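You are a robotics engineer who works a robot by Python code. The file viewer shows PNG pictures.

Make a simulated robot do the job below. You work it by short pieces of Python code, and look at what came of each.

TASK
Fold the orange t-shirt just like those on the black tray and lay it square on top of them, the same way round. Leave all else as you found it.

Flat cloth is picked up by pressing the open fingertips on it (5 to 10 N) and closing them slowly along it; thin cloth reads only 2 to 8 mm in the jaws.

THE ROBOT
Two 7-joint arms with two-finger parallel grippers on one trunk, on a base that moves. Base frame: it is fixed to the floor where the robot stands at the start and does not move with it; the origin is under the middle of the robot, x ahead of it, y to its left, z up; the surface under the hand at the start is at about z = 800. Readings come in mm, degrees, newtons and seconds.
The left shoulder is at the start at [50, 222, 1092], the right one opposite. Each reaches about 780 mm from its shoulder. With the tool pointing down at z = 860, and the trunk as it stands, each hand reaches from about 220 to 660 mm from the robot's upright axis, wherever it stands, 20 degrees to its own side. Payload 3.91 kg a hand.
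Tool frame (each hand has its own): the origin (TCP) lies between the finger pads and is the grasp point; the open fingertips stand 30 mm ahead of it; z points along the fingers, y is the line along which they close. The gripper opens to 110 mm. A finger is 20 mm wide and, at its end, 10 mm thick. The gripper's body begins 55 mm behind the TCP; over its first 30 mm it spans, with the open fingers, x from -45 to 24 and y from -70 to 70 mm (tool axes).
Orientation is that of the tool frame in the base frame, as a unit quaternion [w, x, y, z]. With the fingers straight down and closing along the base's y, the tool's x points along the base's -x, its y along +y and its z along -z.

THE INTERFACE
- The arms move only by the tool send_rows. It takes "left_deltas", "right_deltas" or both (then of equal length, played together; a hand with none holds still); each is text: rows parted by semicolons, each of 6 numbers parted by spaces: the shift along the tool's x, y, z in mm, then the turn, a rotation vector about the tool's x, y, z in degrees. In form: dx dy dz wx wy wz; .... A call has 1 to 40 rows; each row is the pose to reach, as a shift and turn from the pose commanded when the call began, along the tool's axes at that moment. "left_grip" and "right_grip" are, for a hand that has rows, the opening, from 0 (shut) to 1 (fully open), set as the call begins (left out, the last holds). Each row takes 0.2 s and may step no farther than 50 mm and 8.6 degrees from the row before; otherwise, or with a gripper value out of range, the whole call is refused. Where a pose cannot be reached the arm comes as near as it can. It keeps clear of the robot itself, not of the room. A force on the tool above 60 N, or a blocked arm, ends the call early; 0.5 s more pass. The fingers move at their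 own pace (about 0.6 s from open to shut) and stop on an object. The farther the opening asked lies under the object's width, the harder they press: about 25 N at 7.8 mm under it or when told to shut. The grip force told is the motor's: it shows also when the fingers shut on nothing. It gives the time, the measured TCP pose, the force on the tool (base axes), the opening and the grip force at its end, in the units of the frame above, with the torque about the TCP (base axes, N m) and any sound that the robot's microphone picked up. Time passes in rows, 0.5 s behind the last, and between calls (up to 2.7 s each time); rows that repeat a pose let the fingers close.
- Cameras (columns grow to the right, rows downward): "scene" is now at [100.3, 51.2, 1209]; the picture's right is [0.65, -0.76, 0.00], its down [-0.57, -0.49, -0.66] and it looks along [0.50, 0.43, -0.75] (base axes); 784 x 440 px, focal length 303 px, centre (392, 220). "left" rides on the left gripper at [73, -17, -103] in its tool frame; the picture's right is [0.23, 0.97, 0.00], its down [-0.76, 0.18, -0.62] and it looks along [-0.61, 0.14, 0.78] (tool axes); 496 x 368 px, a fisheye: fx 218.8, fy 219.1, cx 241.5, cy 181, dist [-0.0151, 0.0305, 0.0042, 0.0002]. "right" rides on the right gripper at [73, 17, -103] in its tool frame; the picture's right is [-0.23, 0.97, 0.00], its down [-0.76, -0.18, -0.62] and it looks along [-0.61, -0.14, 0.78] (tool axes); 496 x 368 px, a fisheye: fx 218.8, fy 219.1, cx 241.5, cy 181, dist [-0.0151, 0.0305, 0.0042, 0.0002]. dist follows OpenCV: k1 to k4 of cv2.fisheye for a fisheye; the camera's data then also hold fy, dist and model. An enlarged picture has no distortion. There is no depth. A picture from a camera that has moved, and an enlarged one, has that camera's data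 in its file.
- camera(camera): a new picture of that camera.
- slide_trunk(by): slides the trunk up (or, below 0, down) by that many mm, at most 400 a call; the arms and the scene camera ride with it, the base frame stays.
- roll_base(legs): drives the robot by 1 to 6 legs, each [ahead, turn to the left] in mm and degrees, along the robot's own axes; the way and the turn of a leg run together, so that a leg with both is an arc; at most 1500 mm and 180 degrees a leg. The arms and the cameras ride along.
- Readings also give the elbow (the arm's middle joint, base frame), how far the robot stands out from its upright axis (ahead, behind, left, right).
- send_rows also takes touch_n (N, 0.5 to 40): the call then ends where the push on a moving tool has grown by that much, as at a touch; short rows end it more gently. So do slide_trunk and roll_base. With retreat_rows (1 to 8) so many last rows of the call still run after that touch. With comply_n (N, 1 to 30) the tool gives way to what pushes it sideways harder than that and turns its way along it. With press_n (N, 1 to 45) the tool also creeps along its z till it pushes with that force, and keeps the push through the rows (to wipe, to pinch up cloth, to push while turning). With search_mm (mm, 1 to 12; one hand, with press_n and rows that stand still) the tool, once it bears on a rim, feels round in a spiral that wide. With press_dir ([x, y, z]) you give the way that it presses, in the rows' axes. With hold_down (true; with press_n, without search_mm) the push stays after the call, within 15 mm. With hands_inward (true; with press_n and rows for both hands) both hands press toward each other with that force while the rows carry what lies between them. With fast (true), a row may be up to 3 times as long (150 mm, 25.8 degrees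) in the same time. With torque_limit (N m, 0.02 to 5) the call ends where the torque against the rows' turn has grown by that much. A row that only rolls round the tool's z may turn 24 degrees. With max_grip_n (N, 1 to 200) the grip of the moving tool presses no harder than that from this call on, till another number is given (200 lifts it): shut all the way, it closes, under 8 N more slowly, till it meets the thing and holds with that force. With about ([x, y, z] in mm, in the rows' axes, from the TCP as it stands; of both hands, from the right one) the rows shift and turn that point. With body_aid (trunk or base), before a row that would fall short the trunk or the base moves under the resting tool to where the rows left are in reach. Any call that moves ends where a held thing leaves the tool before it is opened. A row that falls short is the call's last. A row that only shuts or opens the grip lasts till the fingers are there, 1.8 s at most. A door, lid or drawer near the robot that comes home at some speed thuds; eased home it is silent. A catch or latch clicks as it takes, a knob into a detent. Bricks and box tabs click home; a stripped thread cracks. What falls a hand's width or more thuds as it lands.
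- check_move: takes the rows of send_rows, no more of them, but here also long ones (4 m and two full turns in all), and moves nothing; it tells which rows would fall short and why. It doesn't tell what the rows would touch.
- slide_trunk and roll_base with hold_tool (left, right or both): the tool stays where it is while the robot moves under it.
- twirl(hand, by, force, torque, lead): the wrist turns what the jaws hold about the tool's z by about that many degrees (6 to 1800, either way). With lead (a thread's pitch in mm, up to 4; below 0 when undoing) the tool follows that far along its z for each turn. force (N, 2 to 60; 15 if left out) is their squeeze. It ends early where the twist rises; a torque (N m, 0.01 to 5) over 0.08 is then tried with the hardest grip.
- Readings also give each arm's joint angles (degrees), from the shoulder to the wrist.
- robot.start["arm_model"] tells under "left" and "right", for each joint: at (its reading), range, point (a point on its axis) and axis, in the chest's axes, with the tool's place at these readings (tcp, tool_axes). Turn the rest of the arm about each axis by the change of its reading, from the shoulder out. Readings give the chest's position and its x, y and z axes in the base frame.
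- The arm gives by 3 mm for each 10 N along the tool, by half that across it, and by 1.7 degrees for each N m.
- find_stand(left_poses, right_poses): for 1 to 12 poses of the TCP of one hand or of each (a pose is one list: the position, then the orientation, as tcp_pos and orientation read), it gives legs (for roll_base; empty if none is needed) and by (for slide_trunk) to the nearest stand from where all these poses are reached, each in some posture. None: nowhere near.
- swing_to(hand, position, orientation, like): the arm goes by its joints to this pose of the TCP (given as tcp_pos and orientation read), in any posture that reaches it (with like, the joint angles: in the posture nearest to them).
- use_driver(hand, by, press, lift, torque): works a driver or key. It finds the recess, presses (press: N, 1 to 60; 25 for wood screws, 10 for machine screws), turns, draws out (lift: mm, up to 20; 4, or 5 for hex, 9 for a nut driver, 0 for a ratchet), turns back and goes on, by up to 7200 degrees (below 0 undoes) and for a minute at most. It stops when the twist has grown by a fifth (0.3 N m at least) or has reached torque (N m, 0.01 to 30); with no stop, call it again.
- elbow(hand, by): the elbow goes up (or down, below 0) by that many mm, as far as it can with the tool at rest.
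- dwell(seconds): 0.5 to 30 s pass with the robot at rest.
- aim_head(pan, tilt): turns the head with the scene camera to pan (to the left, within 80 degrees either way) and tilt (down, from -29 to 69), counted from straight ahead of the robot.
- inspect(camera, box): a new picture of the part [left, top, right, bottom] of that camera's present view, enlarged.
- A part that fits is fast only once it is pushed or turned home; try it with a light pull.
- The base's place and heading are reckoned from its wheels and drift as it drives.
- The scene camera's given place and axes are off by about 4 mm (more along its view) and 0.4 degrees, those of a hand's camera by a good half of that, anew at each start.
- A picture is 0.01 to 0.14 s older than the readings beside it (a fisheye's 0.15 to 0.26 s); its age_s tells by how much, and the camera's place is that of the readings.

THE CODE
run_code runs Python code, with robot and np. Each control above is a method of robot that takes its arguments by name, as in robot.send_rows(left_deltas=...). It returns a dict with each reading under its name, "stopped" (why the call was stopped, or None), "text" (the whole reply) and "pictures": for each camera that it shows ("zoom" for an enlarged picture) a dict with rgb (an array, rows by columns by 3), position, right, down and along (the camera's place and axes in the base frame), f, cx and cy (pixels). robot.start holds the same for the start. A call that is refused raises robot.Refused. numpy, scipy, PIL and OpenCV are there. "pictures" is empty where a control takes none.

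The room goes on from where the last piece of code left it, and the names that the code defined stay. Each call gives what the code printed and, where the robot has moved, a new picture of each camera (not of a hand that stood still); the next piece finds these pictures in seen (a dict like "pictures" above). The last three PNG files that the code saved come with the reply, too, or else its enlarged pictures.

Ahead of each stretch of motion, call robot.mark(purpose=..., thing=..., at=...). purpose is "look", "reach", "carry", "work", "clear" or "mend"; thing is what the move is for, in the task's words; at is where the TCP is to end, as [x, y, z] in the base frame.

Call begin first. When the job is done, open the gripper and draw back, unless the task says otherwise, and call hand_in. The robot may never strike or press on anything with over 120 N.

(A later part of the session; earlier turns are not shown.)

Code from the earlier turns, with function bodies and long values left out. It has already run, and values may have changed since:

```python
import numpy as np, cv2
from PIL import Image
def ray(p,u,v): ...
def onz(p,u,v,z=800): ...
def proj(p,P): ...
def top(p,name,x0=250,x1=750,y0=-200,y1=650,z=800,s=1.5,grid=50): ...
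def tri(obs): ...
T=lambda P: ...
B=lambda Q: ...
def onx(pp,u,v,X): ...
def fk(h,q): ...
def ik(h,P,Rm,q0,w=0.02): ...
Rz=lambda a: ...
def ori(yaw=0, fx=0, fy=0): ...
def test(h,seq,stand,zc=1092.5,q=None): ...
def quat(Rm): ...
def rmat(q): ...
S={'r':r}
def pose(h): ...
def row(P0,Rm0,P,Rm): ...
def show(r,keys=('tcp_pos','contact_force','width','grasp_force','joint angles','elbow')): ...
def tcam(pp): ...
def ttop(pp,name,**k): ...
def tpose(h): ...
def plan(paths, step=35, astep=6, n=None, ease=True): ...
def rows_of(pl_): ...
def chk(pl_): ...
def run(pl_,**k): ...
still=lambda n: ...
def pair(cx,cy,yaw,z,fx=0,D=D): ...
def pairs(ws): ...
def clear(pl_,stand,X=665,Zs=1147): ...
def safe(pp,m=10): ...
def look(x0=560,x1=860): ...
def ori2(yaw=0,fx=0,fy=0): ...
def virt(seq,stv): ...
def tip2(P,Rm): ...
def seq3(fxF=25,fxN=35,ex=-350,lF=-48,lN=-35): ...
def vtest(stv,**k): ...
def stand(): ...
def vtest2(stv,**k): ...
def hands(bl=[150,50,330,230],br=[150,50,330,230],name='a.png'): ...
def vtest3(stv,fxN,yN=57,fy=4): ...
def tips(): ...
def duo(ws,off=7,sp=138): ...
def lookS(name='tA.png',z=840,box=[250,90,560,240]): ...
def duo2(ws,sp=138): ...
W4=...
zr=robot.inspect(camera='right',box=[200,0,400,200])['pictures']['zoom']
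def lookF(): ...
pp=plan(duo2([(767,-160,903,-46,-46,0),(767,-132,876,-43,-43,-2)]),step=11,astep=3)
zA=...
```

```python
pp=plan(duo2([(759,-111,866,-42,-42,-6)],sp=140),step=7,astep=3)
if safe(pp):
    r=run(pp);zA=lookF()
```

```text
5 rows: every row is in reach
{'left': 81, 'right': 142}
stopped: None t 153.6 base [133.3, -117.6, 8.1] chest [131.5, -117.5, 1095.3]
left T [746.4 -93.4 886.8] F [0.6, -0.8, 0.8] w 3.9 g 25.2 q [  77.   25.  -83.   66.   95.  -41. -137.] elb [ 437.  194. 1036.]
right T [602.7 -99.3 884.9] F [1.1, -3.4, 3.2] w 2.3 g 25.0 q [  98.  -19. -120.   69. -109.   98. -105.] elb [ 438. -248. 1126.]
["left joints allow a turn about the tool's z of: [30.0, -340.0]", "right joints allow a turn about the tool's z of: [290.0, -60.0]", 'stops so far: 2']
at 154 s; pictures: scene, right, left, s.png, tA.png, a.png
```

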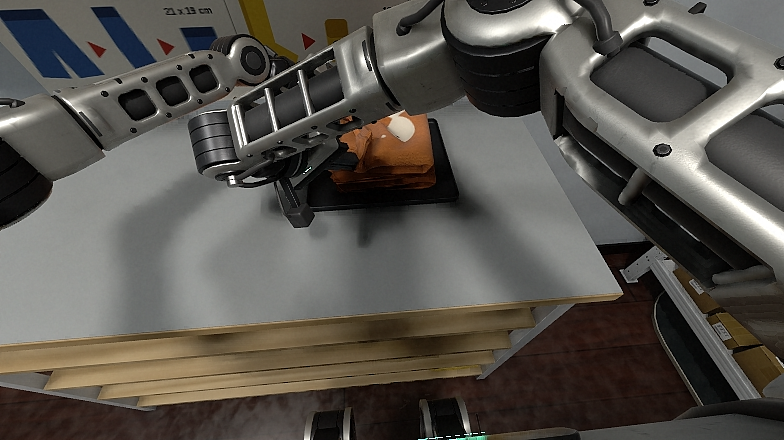

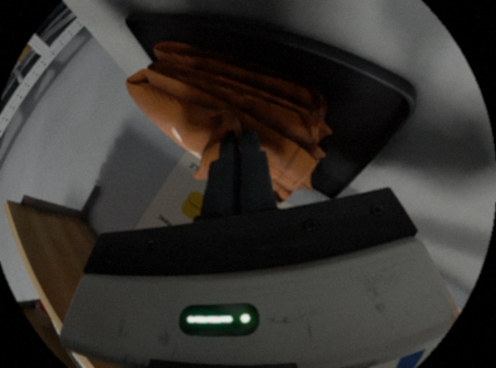

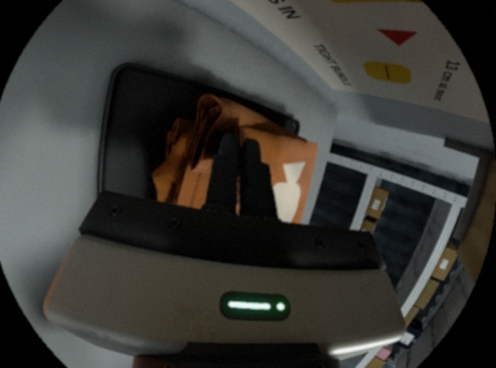

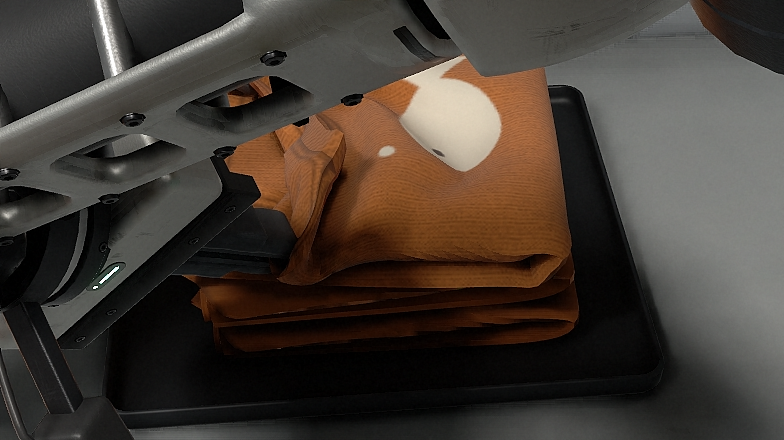

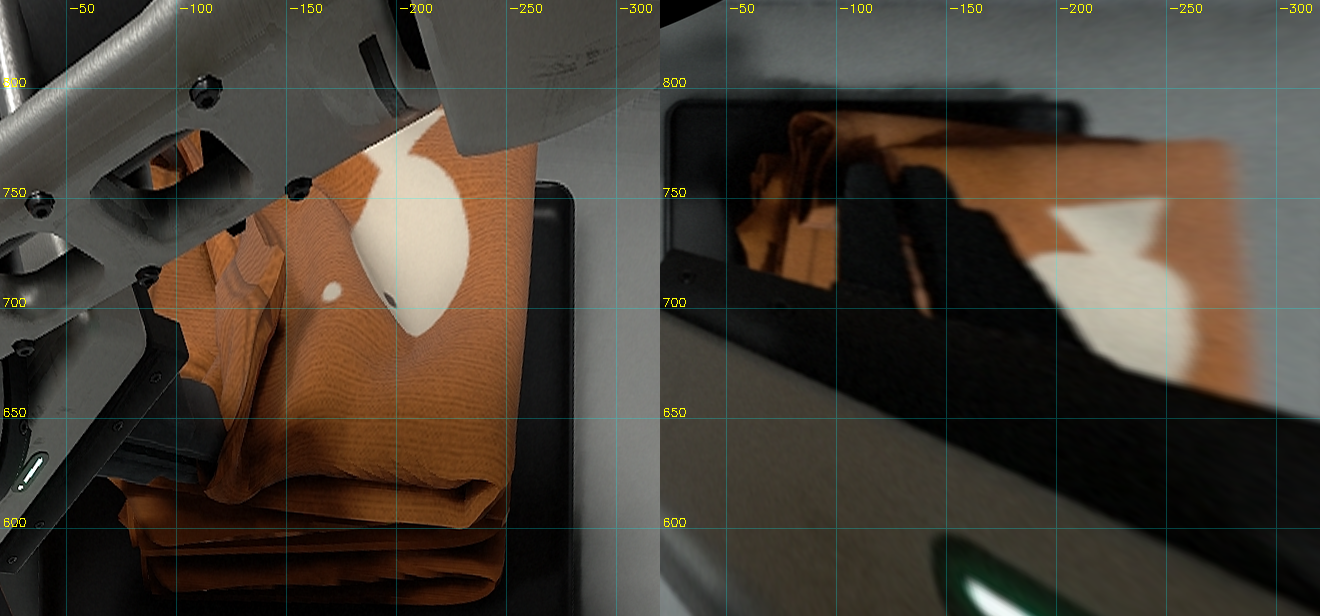

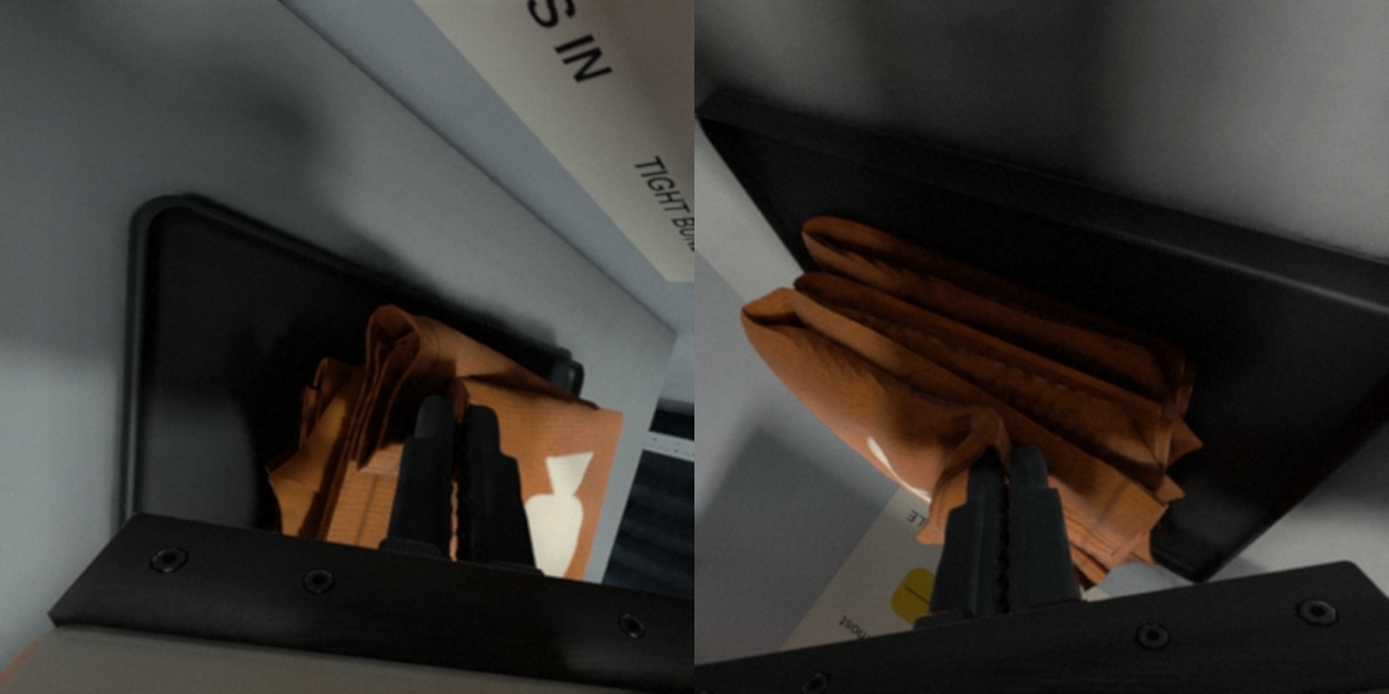

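```python
pp=plan({'left':[tip2((759,-85,872),ori2(-180,25,-40)),tip2((757,-50,882),ori2(-180,25,-33)),tip2((735,0,895),ori2(-170,25,-20))],
         'right':[tip2((619,-92,872),ori2(0,33,-37)),tip2((615,-55,884),ori2(0,33,-24)),tip2((560,-40,905),ori2(0,33,-12))]},step=14,astep=4)
if safe(pp):
    robot.mark(purpose='clear',thing='orange t-shirt, on the stack',at=B(pp['left'][-1][0]).tolist())
    r=robot.send_rows(left_deltas=still(2),right_deltas=still(2),left_grip=0.14,right_grip=0.14,max_grip_n=200);S['r']=r
    r=run(pp);zA=lookF()
```

```text
12 rows: every row is in reach
{'left': 23, 'right': 136}
stopped: None t 162.0 base [133.3, -117.6, 8.1] chest [131.7, -117.4, 1095.9]
left T [722.6   9.2 920.4] F [-0.1, -0.2, 0.6] w 15.9 g 0.1 q [  89.   37.  -91.   79.   85.  -57. -122.] elb [ 416.  248. 1091.]
right T [543.5 -35.3 929.7] F [1.8, -3.4, 0.9] w 15.4 g 0.2 q [ 103.  -11. -104.   87. -108.   89.  -85.] elb [ 444. -282. 1158.]
["left joints allow a turn about the tool's z of: [50.0, -290.0]", "right joints allow a turn about the tool's z of: [270.0, -90.0]", 'stops so far: 2']
at 162 s; pictures: scene, right, left, s.png, tA.png, a.png
```

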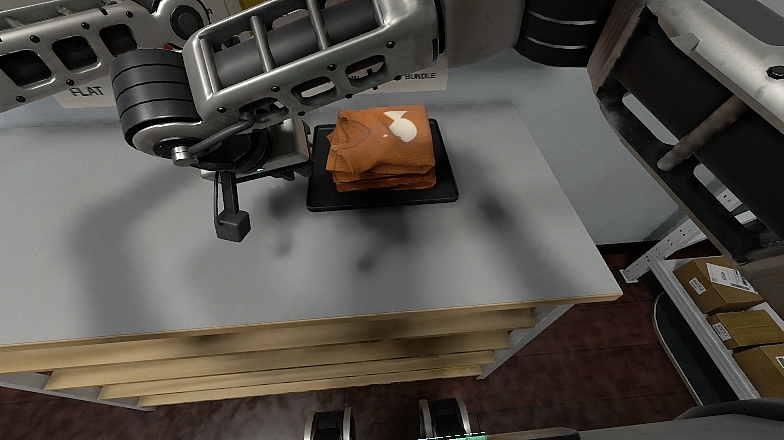

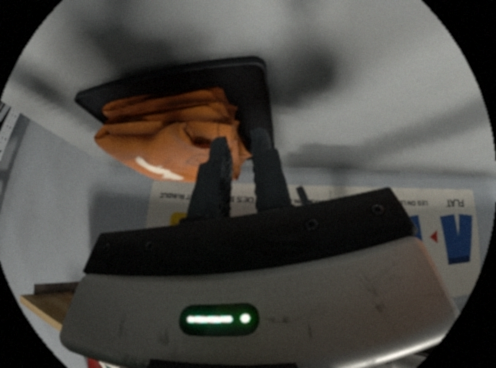

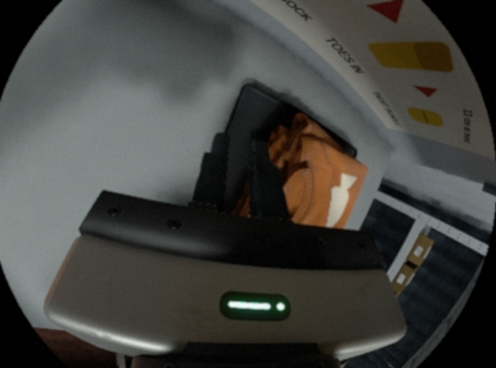

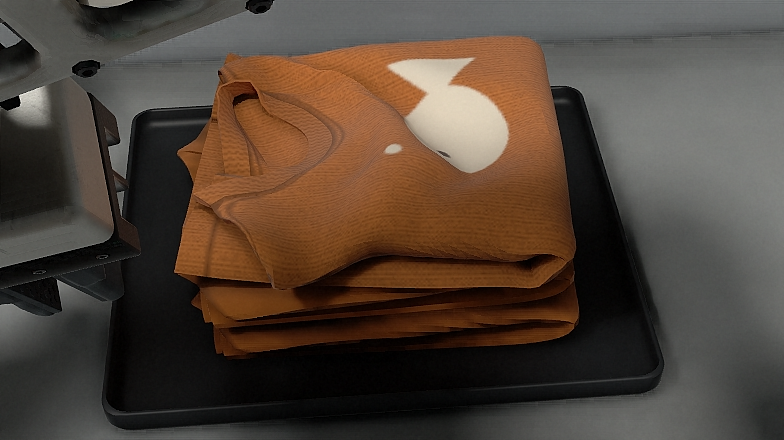

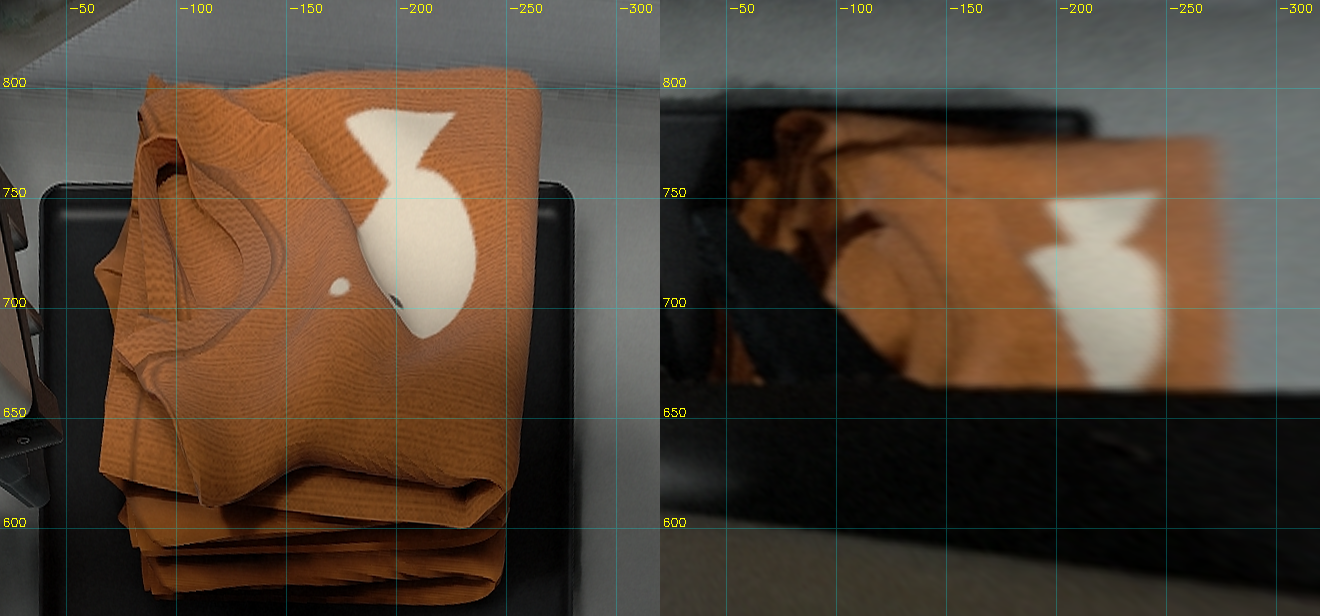

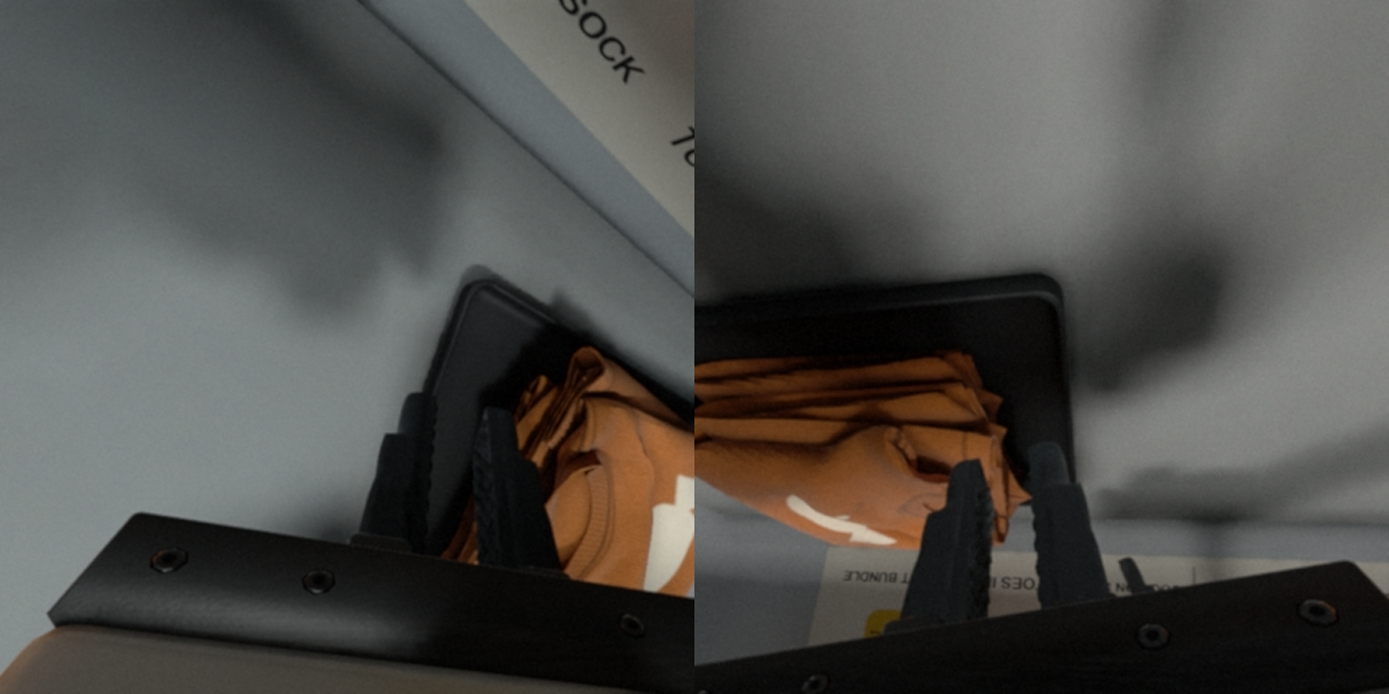

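```python
zl=robot.inspect(camera='left',box=[240,95,390,245])['pictures']['zoom']
zr=robot.inspect(camera='right',box=[85,55,265,205])['pictures']['zoom']
zs=robot.inspect(camera='scene',box=[315,97,450,200])['pictures']['zoom']
up=lambda q:cv2.resize(q['rgb'],None,fx=2,fy=2,interpolation=cv2.INTER_CUBIC)
Image.fromarray(up(zl)).save('l.png');Image.fromarray(up(zr)).save('r.png');Image.fromarray(zs['rgb']).save('s.png')
```

```text
at 162 s; pictures: l.png, r.png, s.png
```

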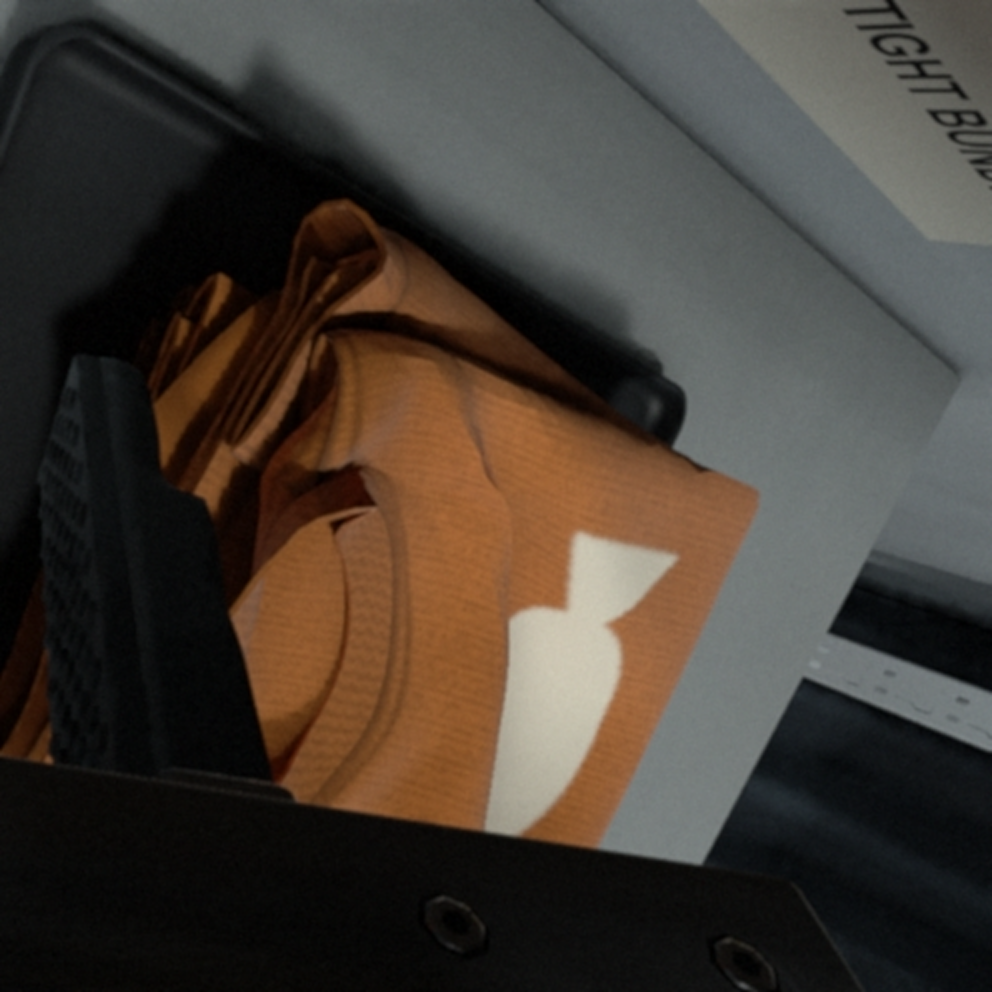

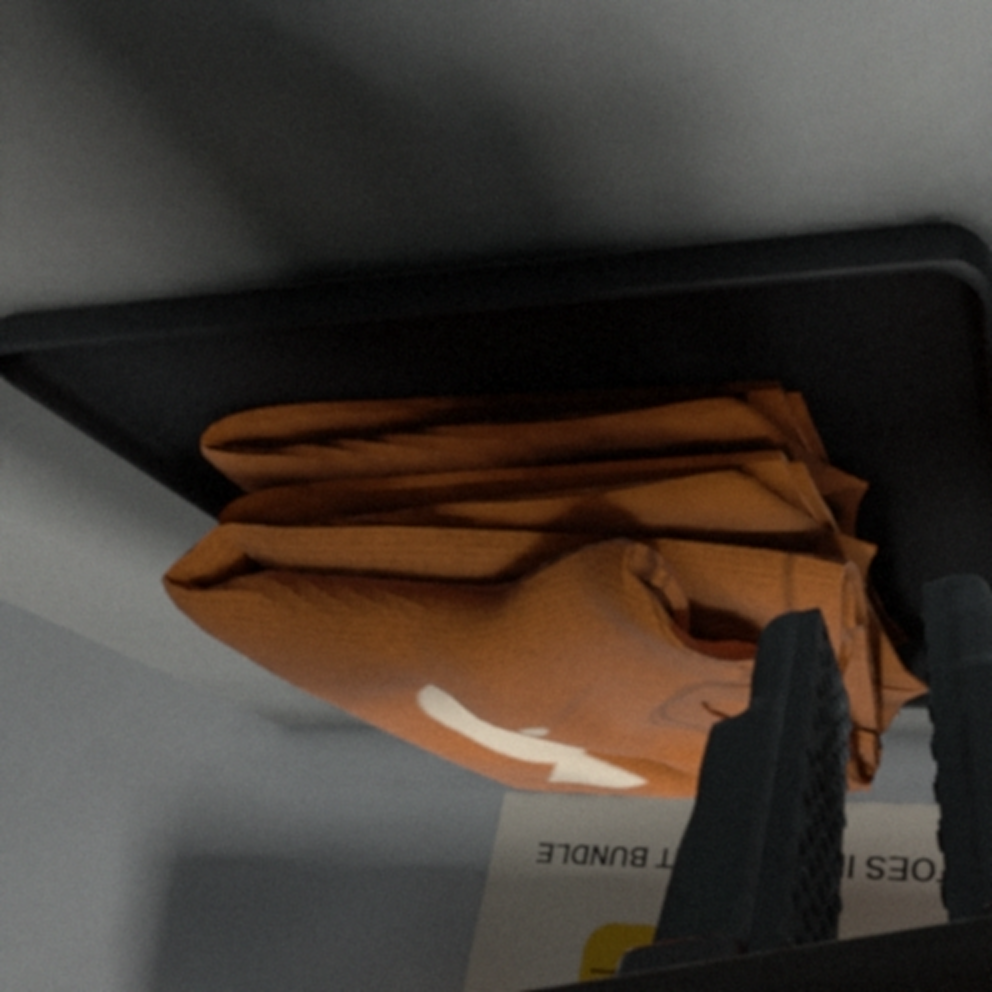

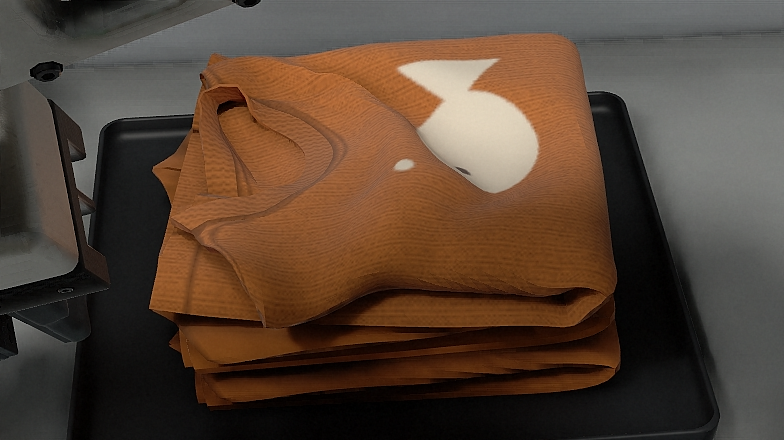

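```python
def t3(name,s=None,l=None,r_=None):
    o=[]
    if s: o.append((zs,*s))
    if l: o.append((zl,l[0]/2,l[1]/2))
    if r_: o.append((zr,r_[0]/2,r_[1]/2))
    X,e=tri(o);print(name,T(X).round(),e)
t3('tail top',(397,68),(576,532),(648,783))
t3('tail top L+R',None,(576,532),(648,783))
t3('tail bottom',(500,59),(679,555),(548,781))
t3('bubble',(404,165),None,(537,731))
t3('fish nose',(492,192),None,(428,686))
t3('far fold corner',(572,38),(757,492),None)
t3('near fold corner',(616,288),None,(165,578))
t3('near shoulder',(266,326),None,(640,545))
t3('near hem corner',(150,308),None,(853,563))
t3('far hem corner',(213,54),(378,250),None)
t3('far shoulder',(203,73),(322,335),None)
t3('far collar',(222,88),(358,468),None)
t3('neck low',(333,150),(345,620),None)
t3('stack near hem',(182,345),None,(785,456))
t3('stack far collar tip',(153,170),None,(927,690))
```

```text
tail top [ 748. -175.  871.] [3.7, 3.8, 2.3]
tail top L+R [ 748. -176.  869.] [2.4, 2.4]
tail bottom [ 753. -223.  870.] [4.0, 4.0, 2.6]
bubble [ 664. -172.  883.] [2.3, 2.3]
fish nose [ 656. -208.  872.] [3.2, 3.2]
far fold corner [ 778. -259.  862.] [4.5, 4.5]
near fold corner [ 601. -250.  865.] [3.5, 3.5]
near shoulder [ 603. -113.  857.] [2.1, 2.1]
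near hem corner [629. -65. 847.] [1.8, 1.8]
far hem corner [784. -89. 862.] [3.2, 3.2]
far shoulder [766. -84. 863.] [4.1, 4.1]
far collar [744. -95. 872.] [1.6, 1.6]
neck low [ 713. -139.  853.] [6.6, 6.6]
stack near hem [610. -78. 836.] [8.0, 8.0]
stack far collar tip [735. -61. 837.] [1.6, 1.6]
at 162 s; pictures: none, as the robot has not moved
```

```python
OA=ori2(-90,4,30);OS=ori2(-90,6,-30)
pp=plan({'left':[tip2((715,-20,897),ori2(-140,18,-25)),tip2((700,-90,899),ori2(-105,9,-30)),tip2((692,-175,897),OS)],
         'right':[tip2((570,-130,912),ori2(-30,27,3)),tip2((640,-215,900),ori2(-70,14,22)),tip2((690,-232,884),OA)]},step=26,astep=6)
if safe(pp):
    robot.mark(purpose='reach',thing='orange t-shirt, smooth it on the stack',at=B(pp['right'][-1][0]).tolist())
    r=run(pp,left_grip=0.52,right_grip=0.85)
    PR,RR2=tpose('right');dn=(RR2.T@np.array([0,0,-1.])).round(3).tolist()
    robot.mark(purpose='work',thing='orange t-shirt, press the fold',at=B(PR+[0,0,-28]).tolist())
    rows=';'.join([row(PR,RR2,PR+[0,0,-d],RR2) for d in (5,10,14,16,16,16,16,16,16)])
    r=robot.send_rows(right_deltas=rows,press_n=6,press_dir=dn,hold_down=True);show(r)
    print(np.round(tips(),1))
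    zA=lookF()
```

```text
24 rows: every row is in reach
{'left': 12, 'right': 19}
stopped: None t 167.4 base [133.3, -117.6, 8.1] chest [131.5, -117.3, 1095.2]
left T [ 687.9 -160.   923.2] F [-0.3, 1.2, 0.9] w 57.0 g 0.1 q [ 88.  13. -88.  60. 104. -65. -45.] elb [ 459.  133. 1085.]
right T [ 687.4 -247.   909.6] F [0.4, -0.1, -0.3] w 93.6 g 0.0 q [ 82.  30. -79.  66. -76.  73. -57.] elb [ 427. -490. 1061.]
["left joints allow a turn about the tool's z of: [120.0, -240.0]", "right joints allow a turn about the tool's z of: [250.0, -110.0]", 'stops so far: 2']
stopped: None t 169.3 base [133.3, -117.6, 8.1] chest [131.3, -117.4, 1095.3]
left T [ 687.8 -159.9  923.3] F [-0.3, 1.1, 0.8] w 57.0 g 0.1 q [ 88.  13. -88.  60. 104. -65. -45.] elb [ 459.  133. 1085.]
right T [ 687.2 -247.1  885.9] F [0.9, -0.9, 4.1] w 93.4 g 0.2 q [ 80.  30. -80.  65. -77.  71. -58.] elb [ 426. -490. 1050.]
["right joints allow a turn about the tool's z of: [250.0, -110.0]", 'stops so far: 2']
[[ 690.9 -174.8  897.5]
 [ 689.3 -232.1  860. ]]
at 169 s; pictures: scene, right, left, s.png, tA.png, a.png
```

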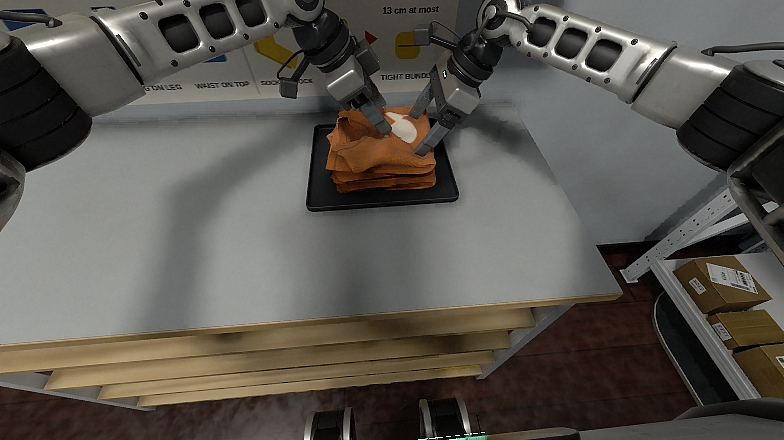

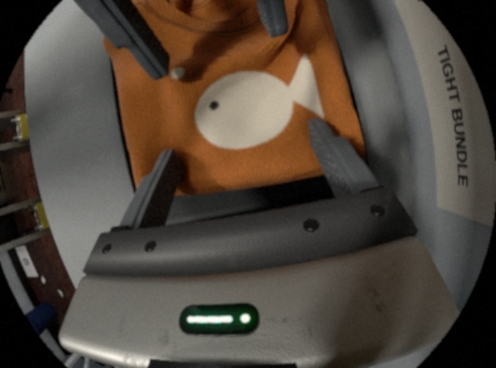

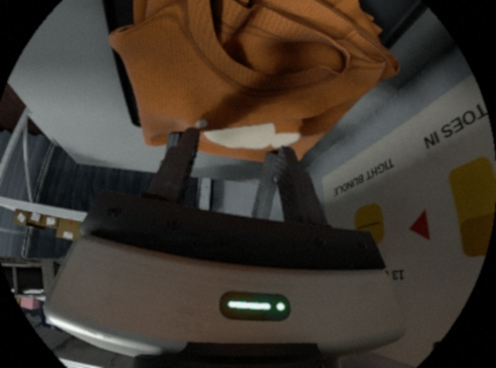

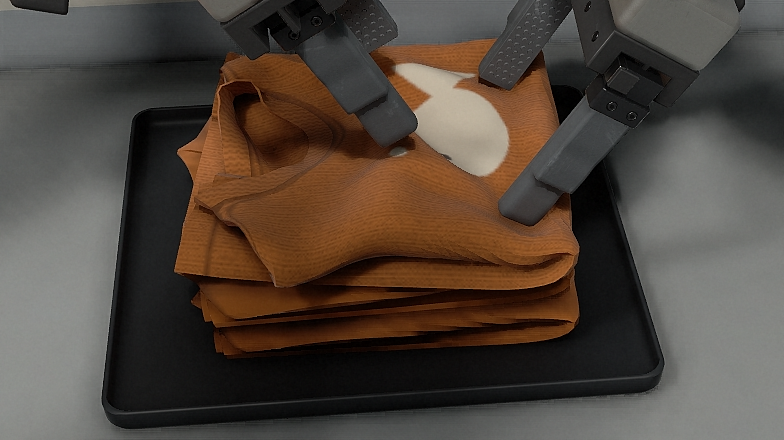

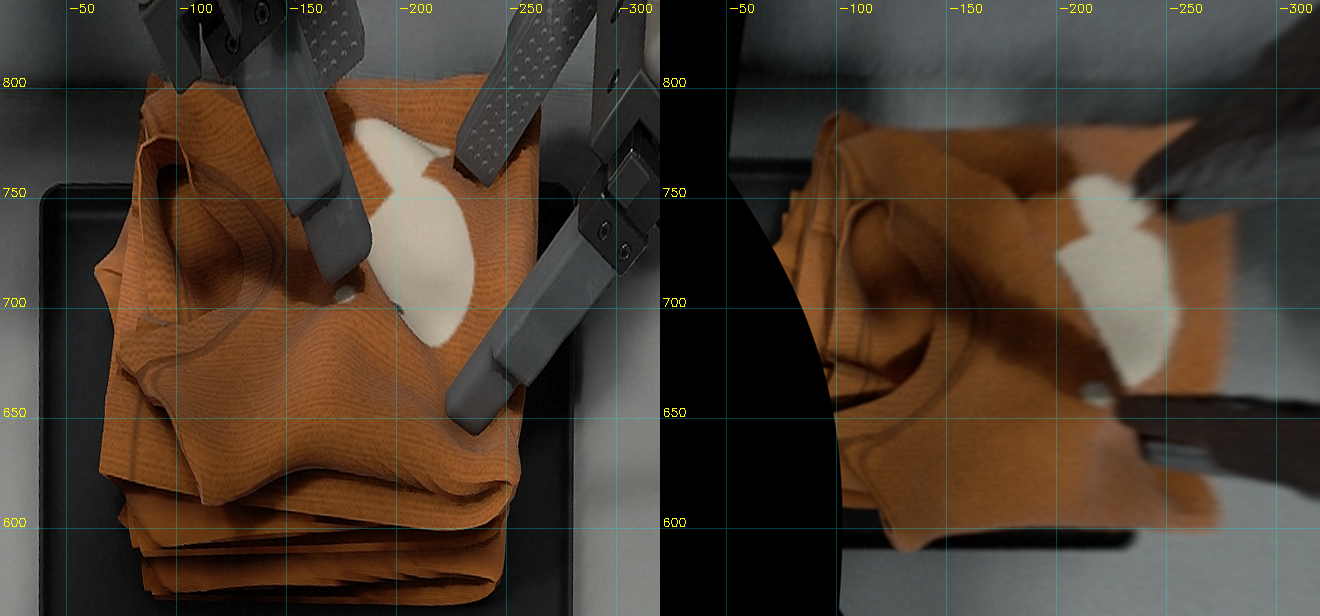

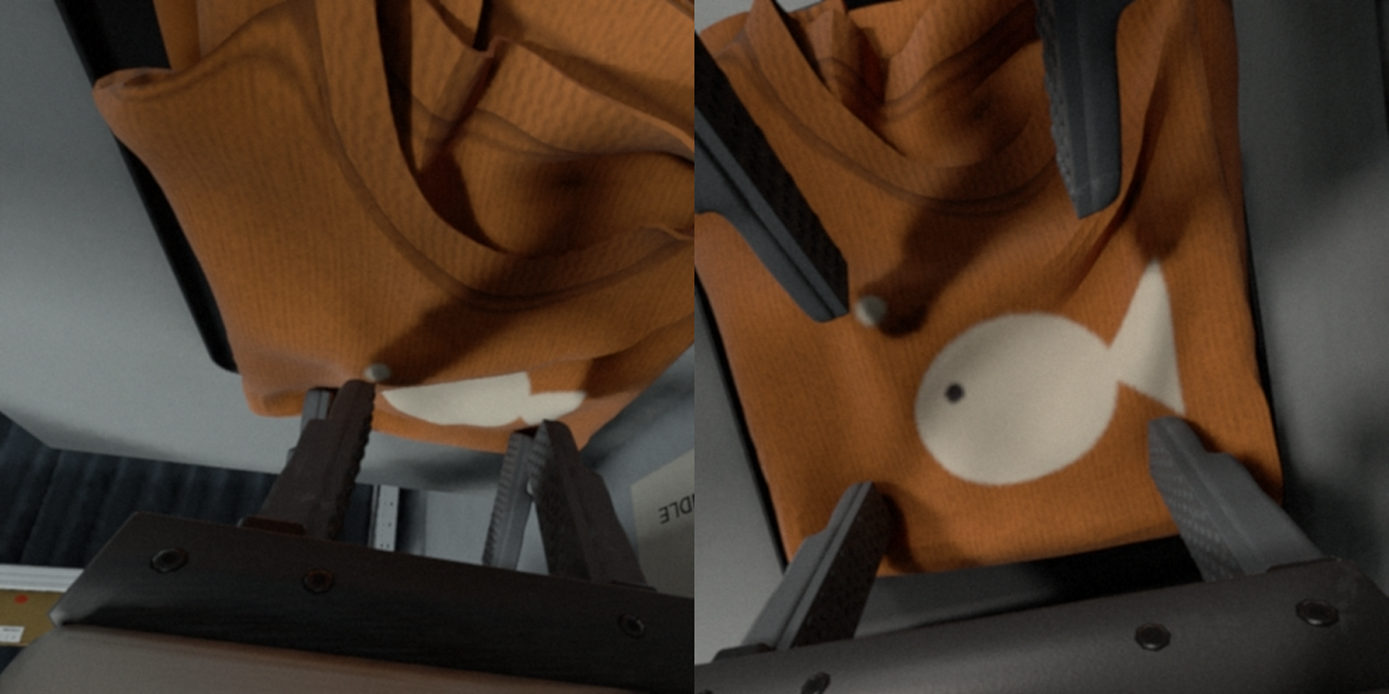

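```python
OS=ori2(-90,2,-30)
pp=plan({'left':[tip2((692,-190,878),OS),tip2((692,-186,864),OS),tip2((692,-150,862),OS),tip2((692,-62,860),OS),tip2((692,-40,878),OS)]},step=11,astep=4)
if safe(pp):
    robot.mark(purpose='work',thing='orange t-shirt, smooth toward the collar',at=B(pp['left'][-1][0]).tolist())
    r=run(pp,touch_n=8);print(np.round(tips(),1));zA=lookF()
```

```text
21 rows: every row is in reach
{'left': 19}
stopped: None t 177.4 base [133.3, -117.6, 8.1] chest [131.1, -117.4, 1097.0]
left T [690.4 -25.4 904. ] F [0.7, -0.3, -1.1] w 57.0 g 0.1 q [ 84.  29. -85.  63. 109. -72. -59.] elb [ 433.  214. 1072.]
right T [ 687.6 -247.1  885.1] F [0.8, -0.5, 6.4] w 93.4 g 0.0 q [ 79.  29. -80.  65. -77.  71. -59.] elb [ 426. -489. 1050.]
["left joints allow a turn about the tool's z of: [110.0, -240.0]", 'stops so far: 2']
[[ 691.5  -40.5  878.1]
 [ 689.6 -231.9  859.3]]
at 177 s; pictures: scene, left, s.png, tA.png, a.png
```

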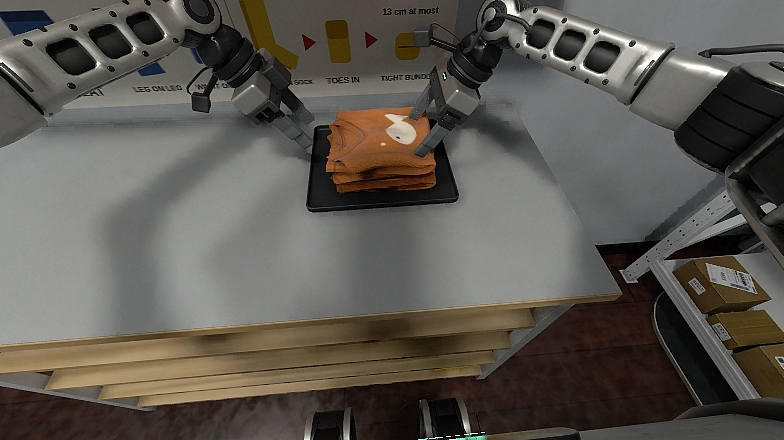

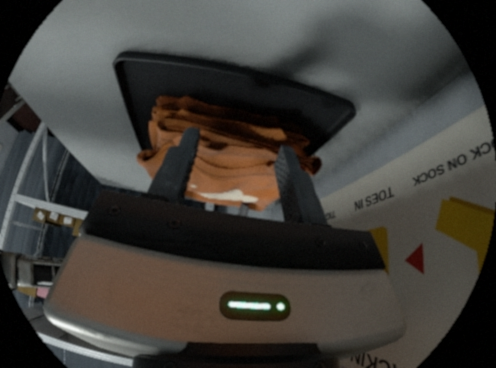

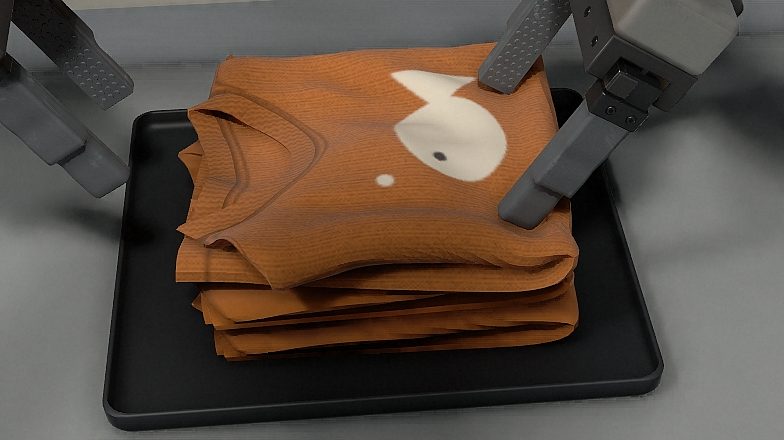

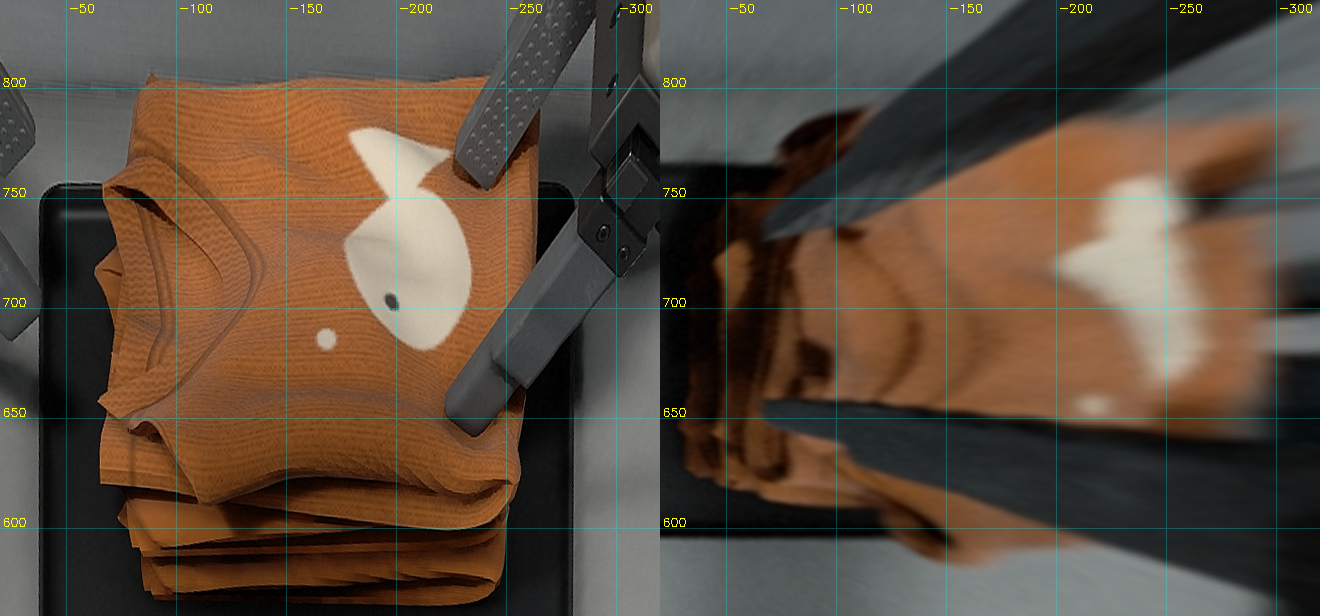

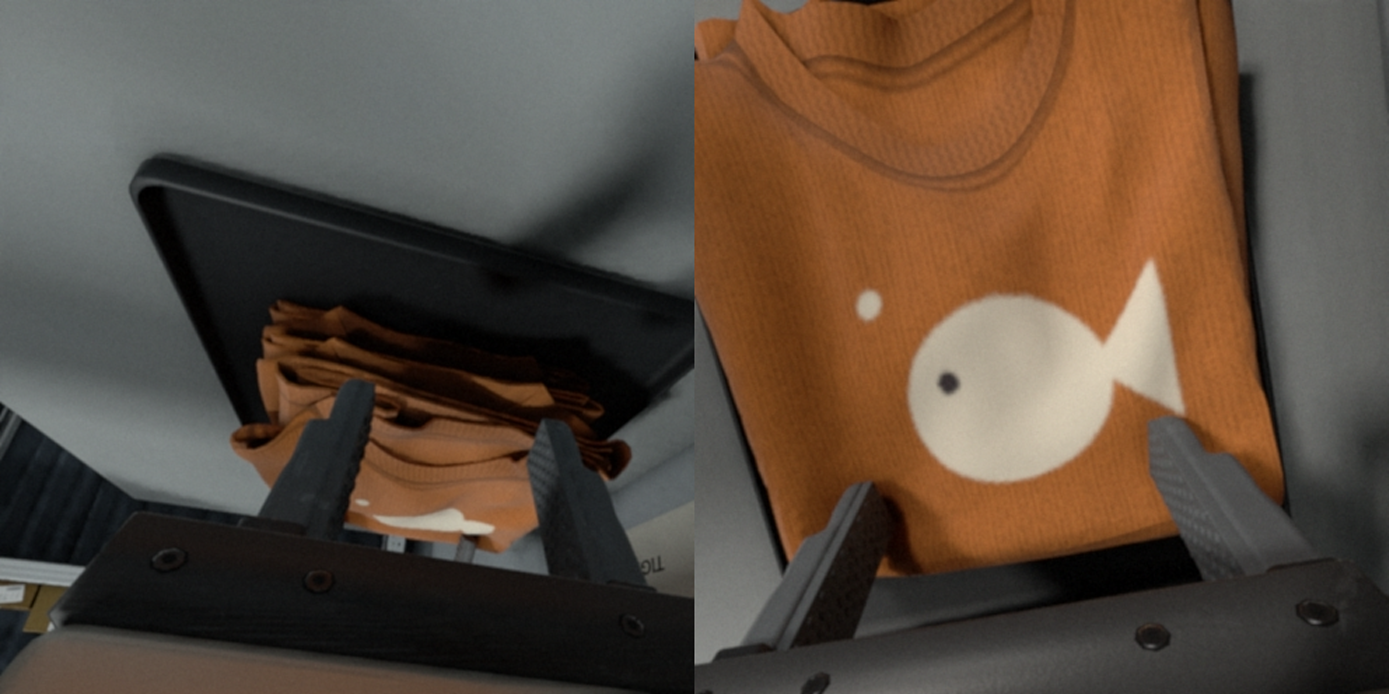

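```python
zl=robot.inspect(camera='left',box=[130,80,330,230])['pictures']['zoom']
zr=robot.inspect(camera='right',box=[90,0,380,230])['pictures']['zoom']
zs=robot.inspect(camera='scene',box=[315,97,450,200])['pictures']['zoom']
Image.fromarray(up(zl)).save('l.png');Image.fromarray(up(zr)).save('r.png');Image.fromarray(zs['rgb']).save('s.png')
```

```text
at 177 s; pictures: l.png, r.png, s.png
```

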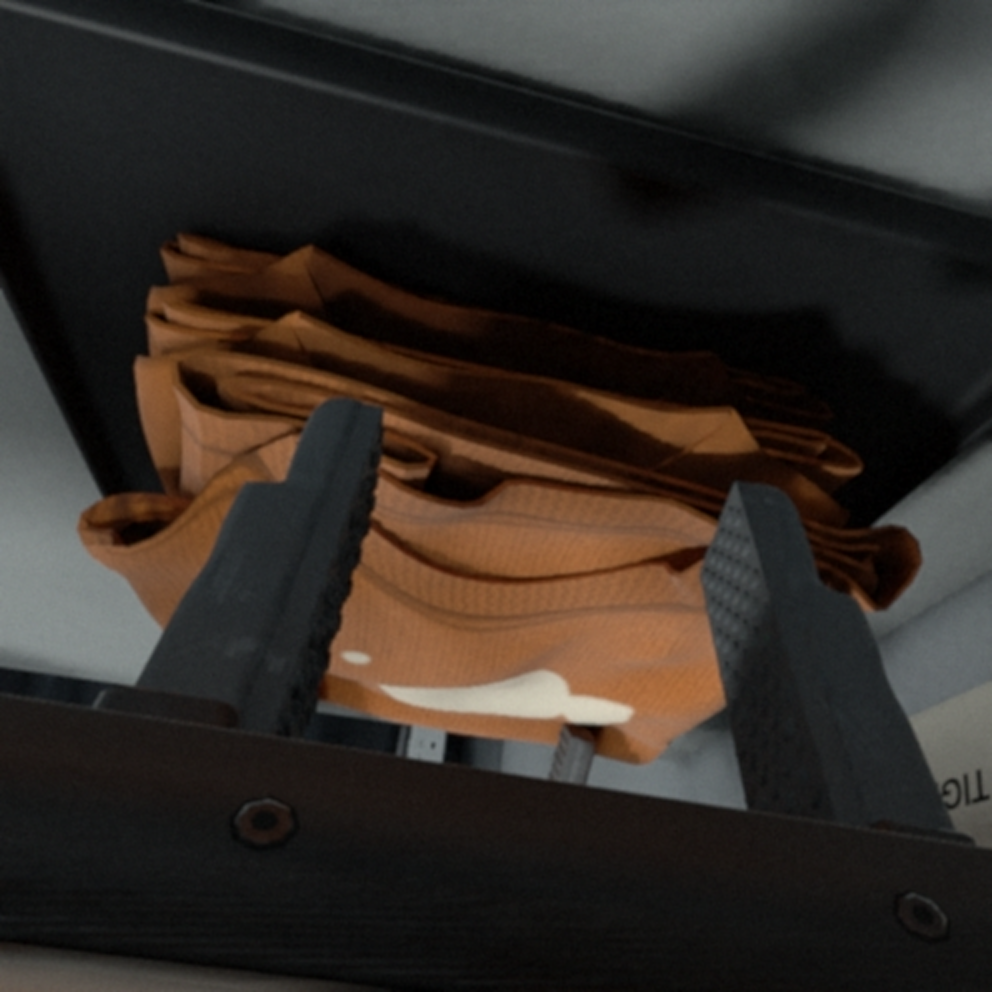

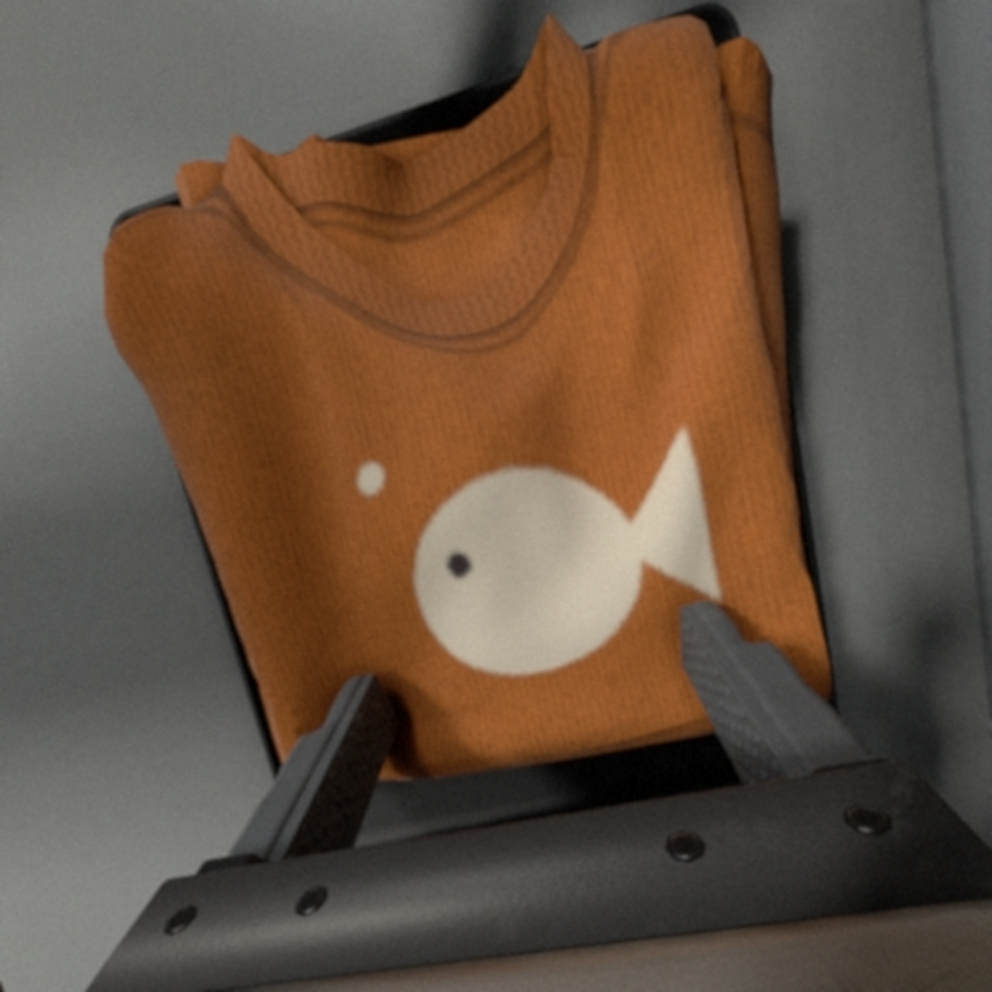

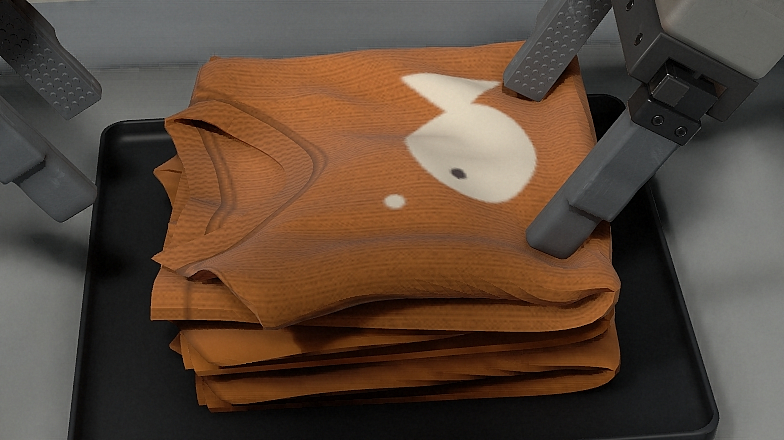

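```python
t3('bubble',(394,201),(355,658),(371,479))
t3('bubble LR',None,(355,658),(371,479))
t3('eye',(458,173),None,(459,565))
t3('tail top',(401,77),(632,712),(685,427))
t3('near collar tip',(152,259),None,(237,136))
t3('far collar tip',(165,120),None,(550,16))
t3('neck low',(325,165),(480,630),(460,348))
t3('near hem corner',(152,318),(138,358),None)
t3('near shoulder',(263,327),(88,510),None)
t3('far shoulder',(207,63),None,(697,16))
t3('far hem',None,(918,545),(765,55))
t3('stack far tip',(153,171),(735,408),None)
Image.fromarray(np.hstack([ttop(q,None,x0=570,x1=820,y0=-290,y1=-30,z=864,s=2.4) for q in (zs,zr)])).save('tA.png')
```

```text
bubble [ 660. -167.  870.] [1.7, 1.5, 1.3]
bubble LR [ 659. -168.  869.] [0.8, 0.8]
eye [ 679. -196.  869.] [1.2, 1.2]
tail top [ 747. -178.  871.] [2.2, 2.8, 1.9]
near collar tip [646. -67. 861.] [0.5, 0.5]
far collar tip [736. -70. 864.] [0.6, 0.6]
neck low [ 692. -140.  867.] [1.3, 2.1, 1.5]
near hem corner [617. -66. 854.] [1.7, 1.7]
near shoulder [ 599. -111.  864.] [0.2, 0.2]
far shoulder [768. -89. 871.] [0.4, 0.4]
far hem [789. -85. 851.] [4.6, 4.6]
stack far tip [729. -60. 842.] [1.3, 1.3]
at 177 s; pictures: tA.png
```

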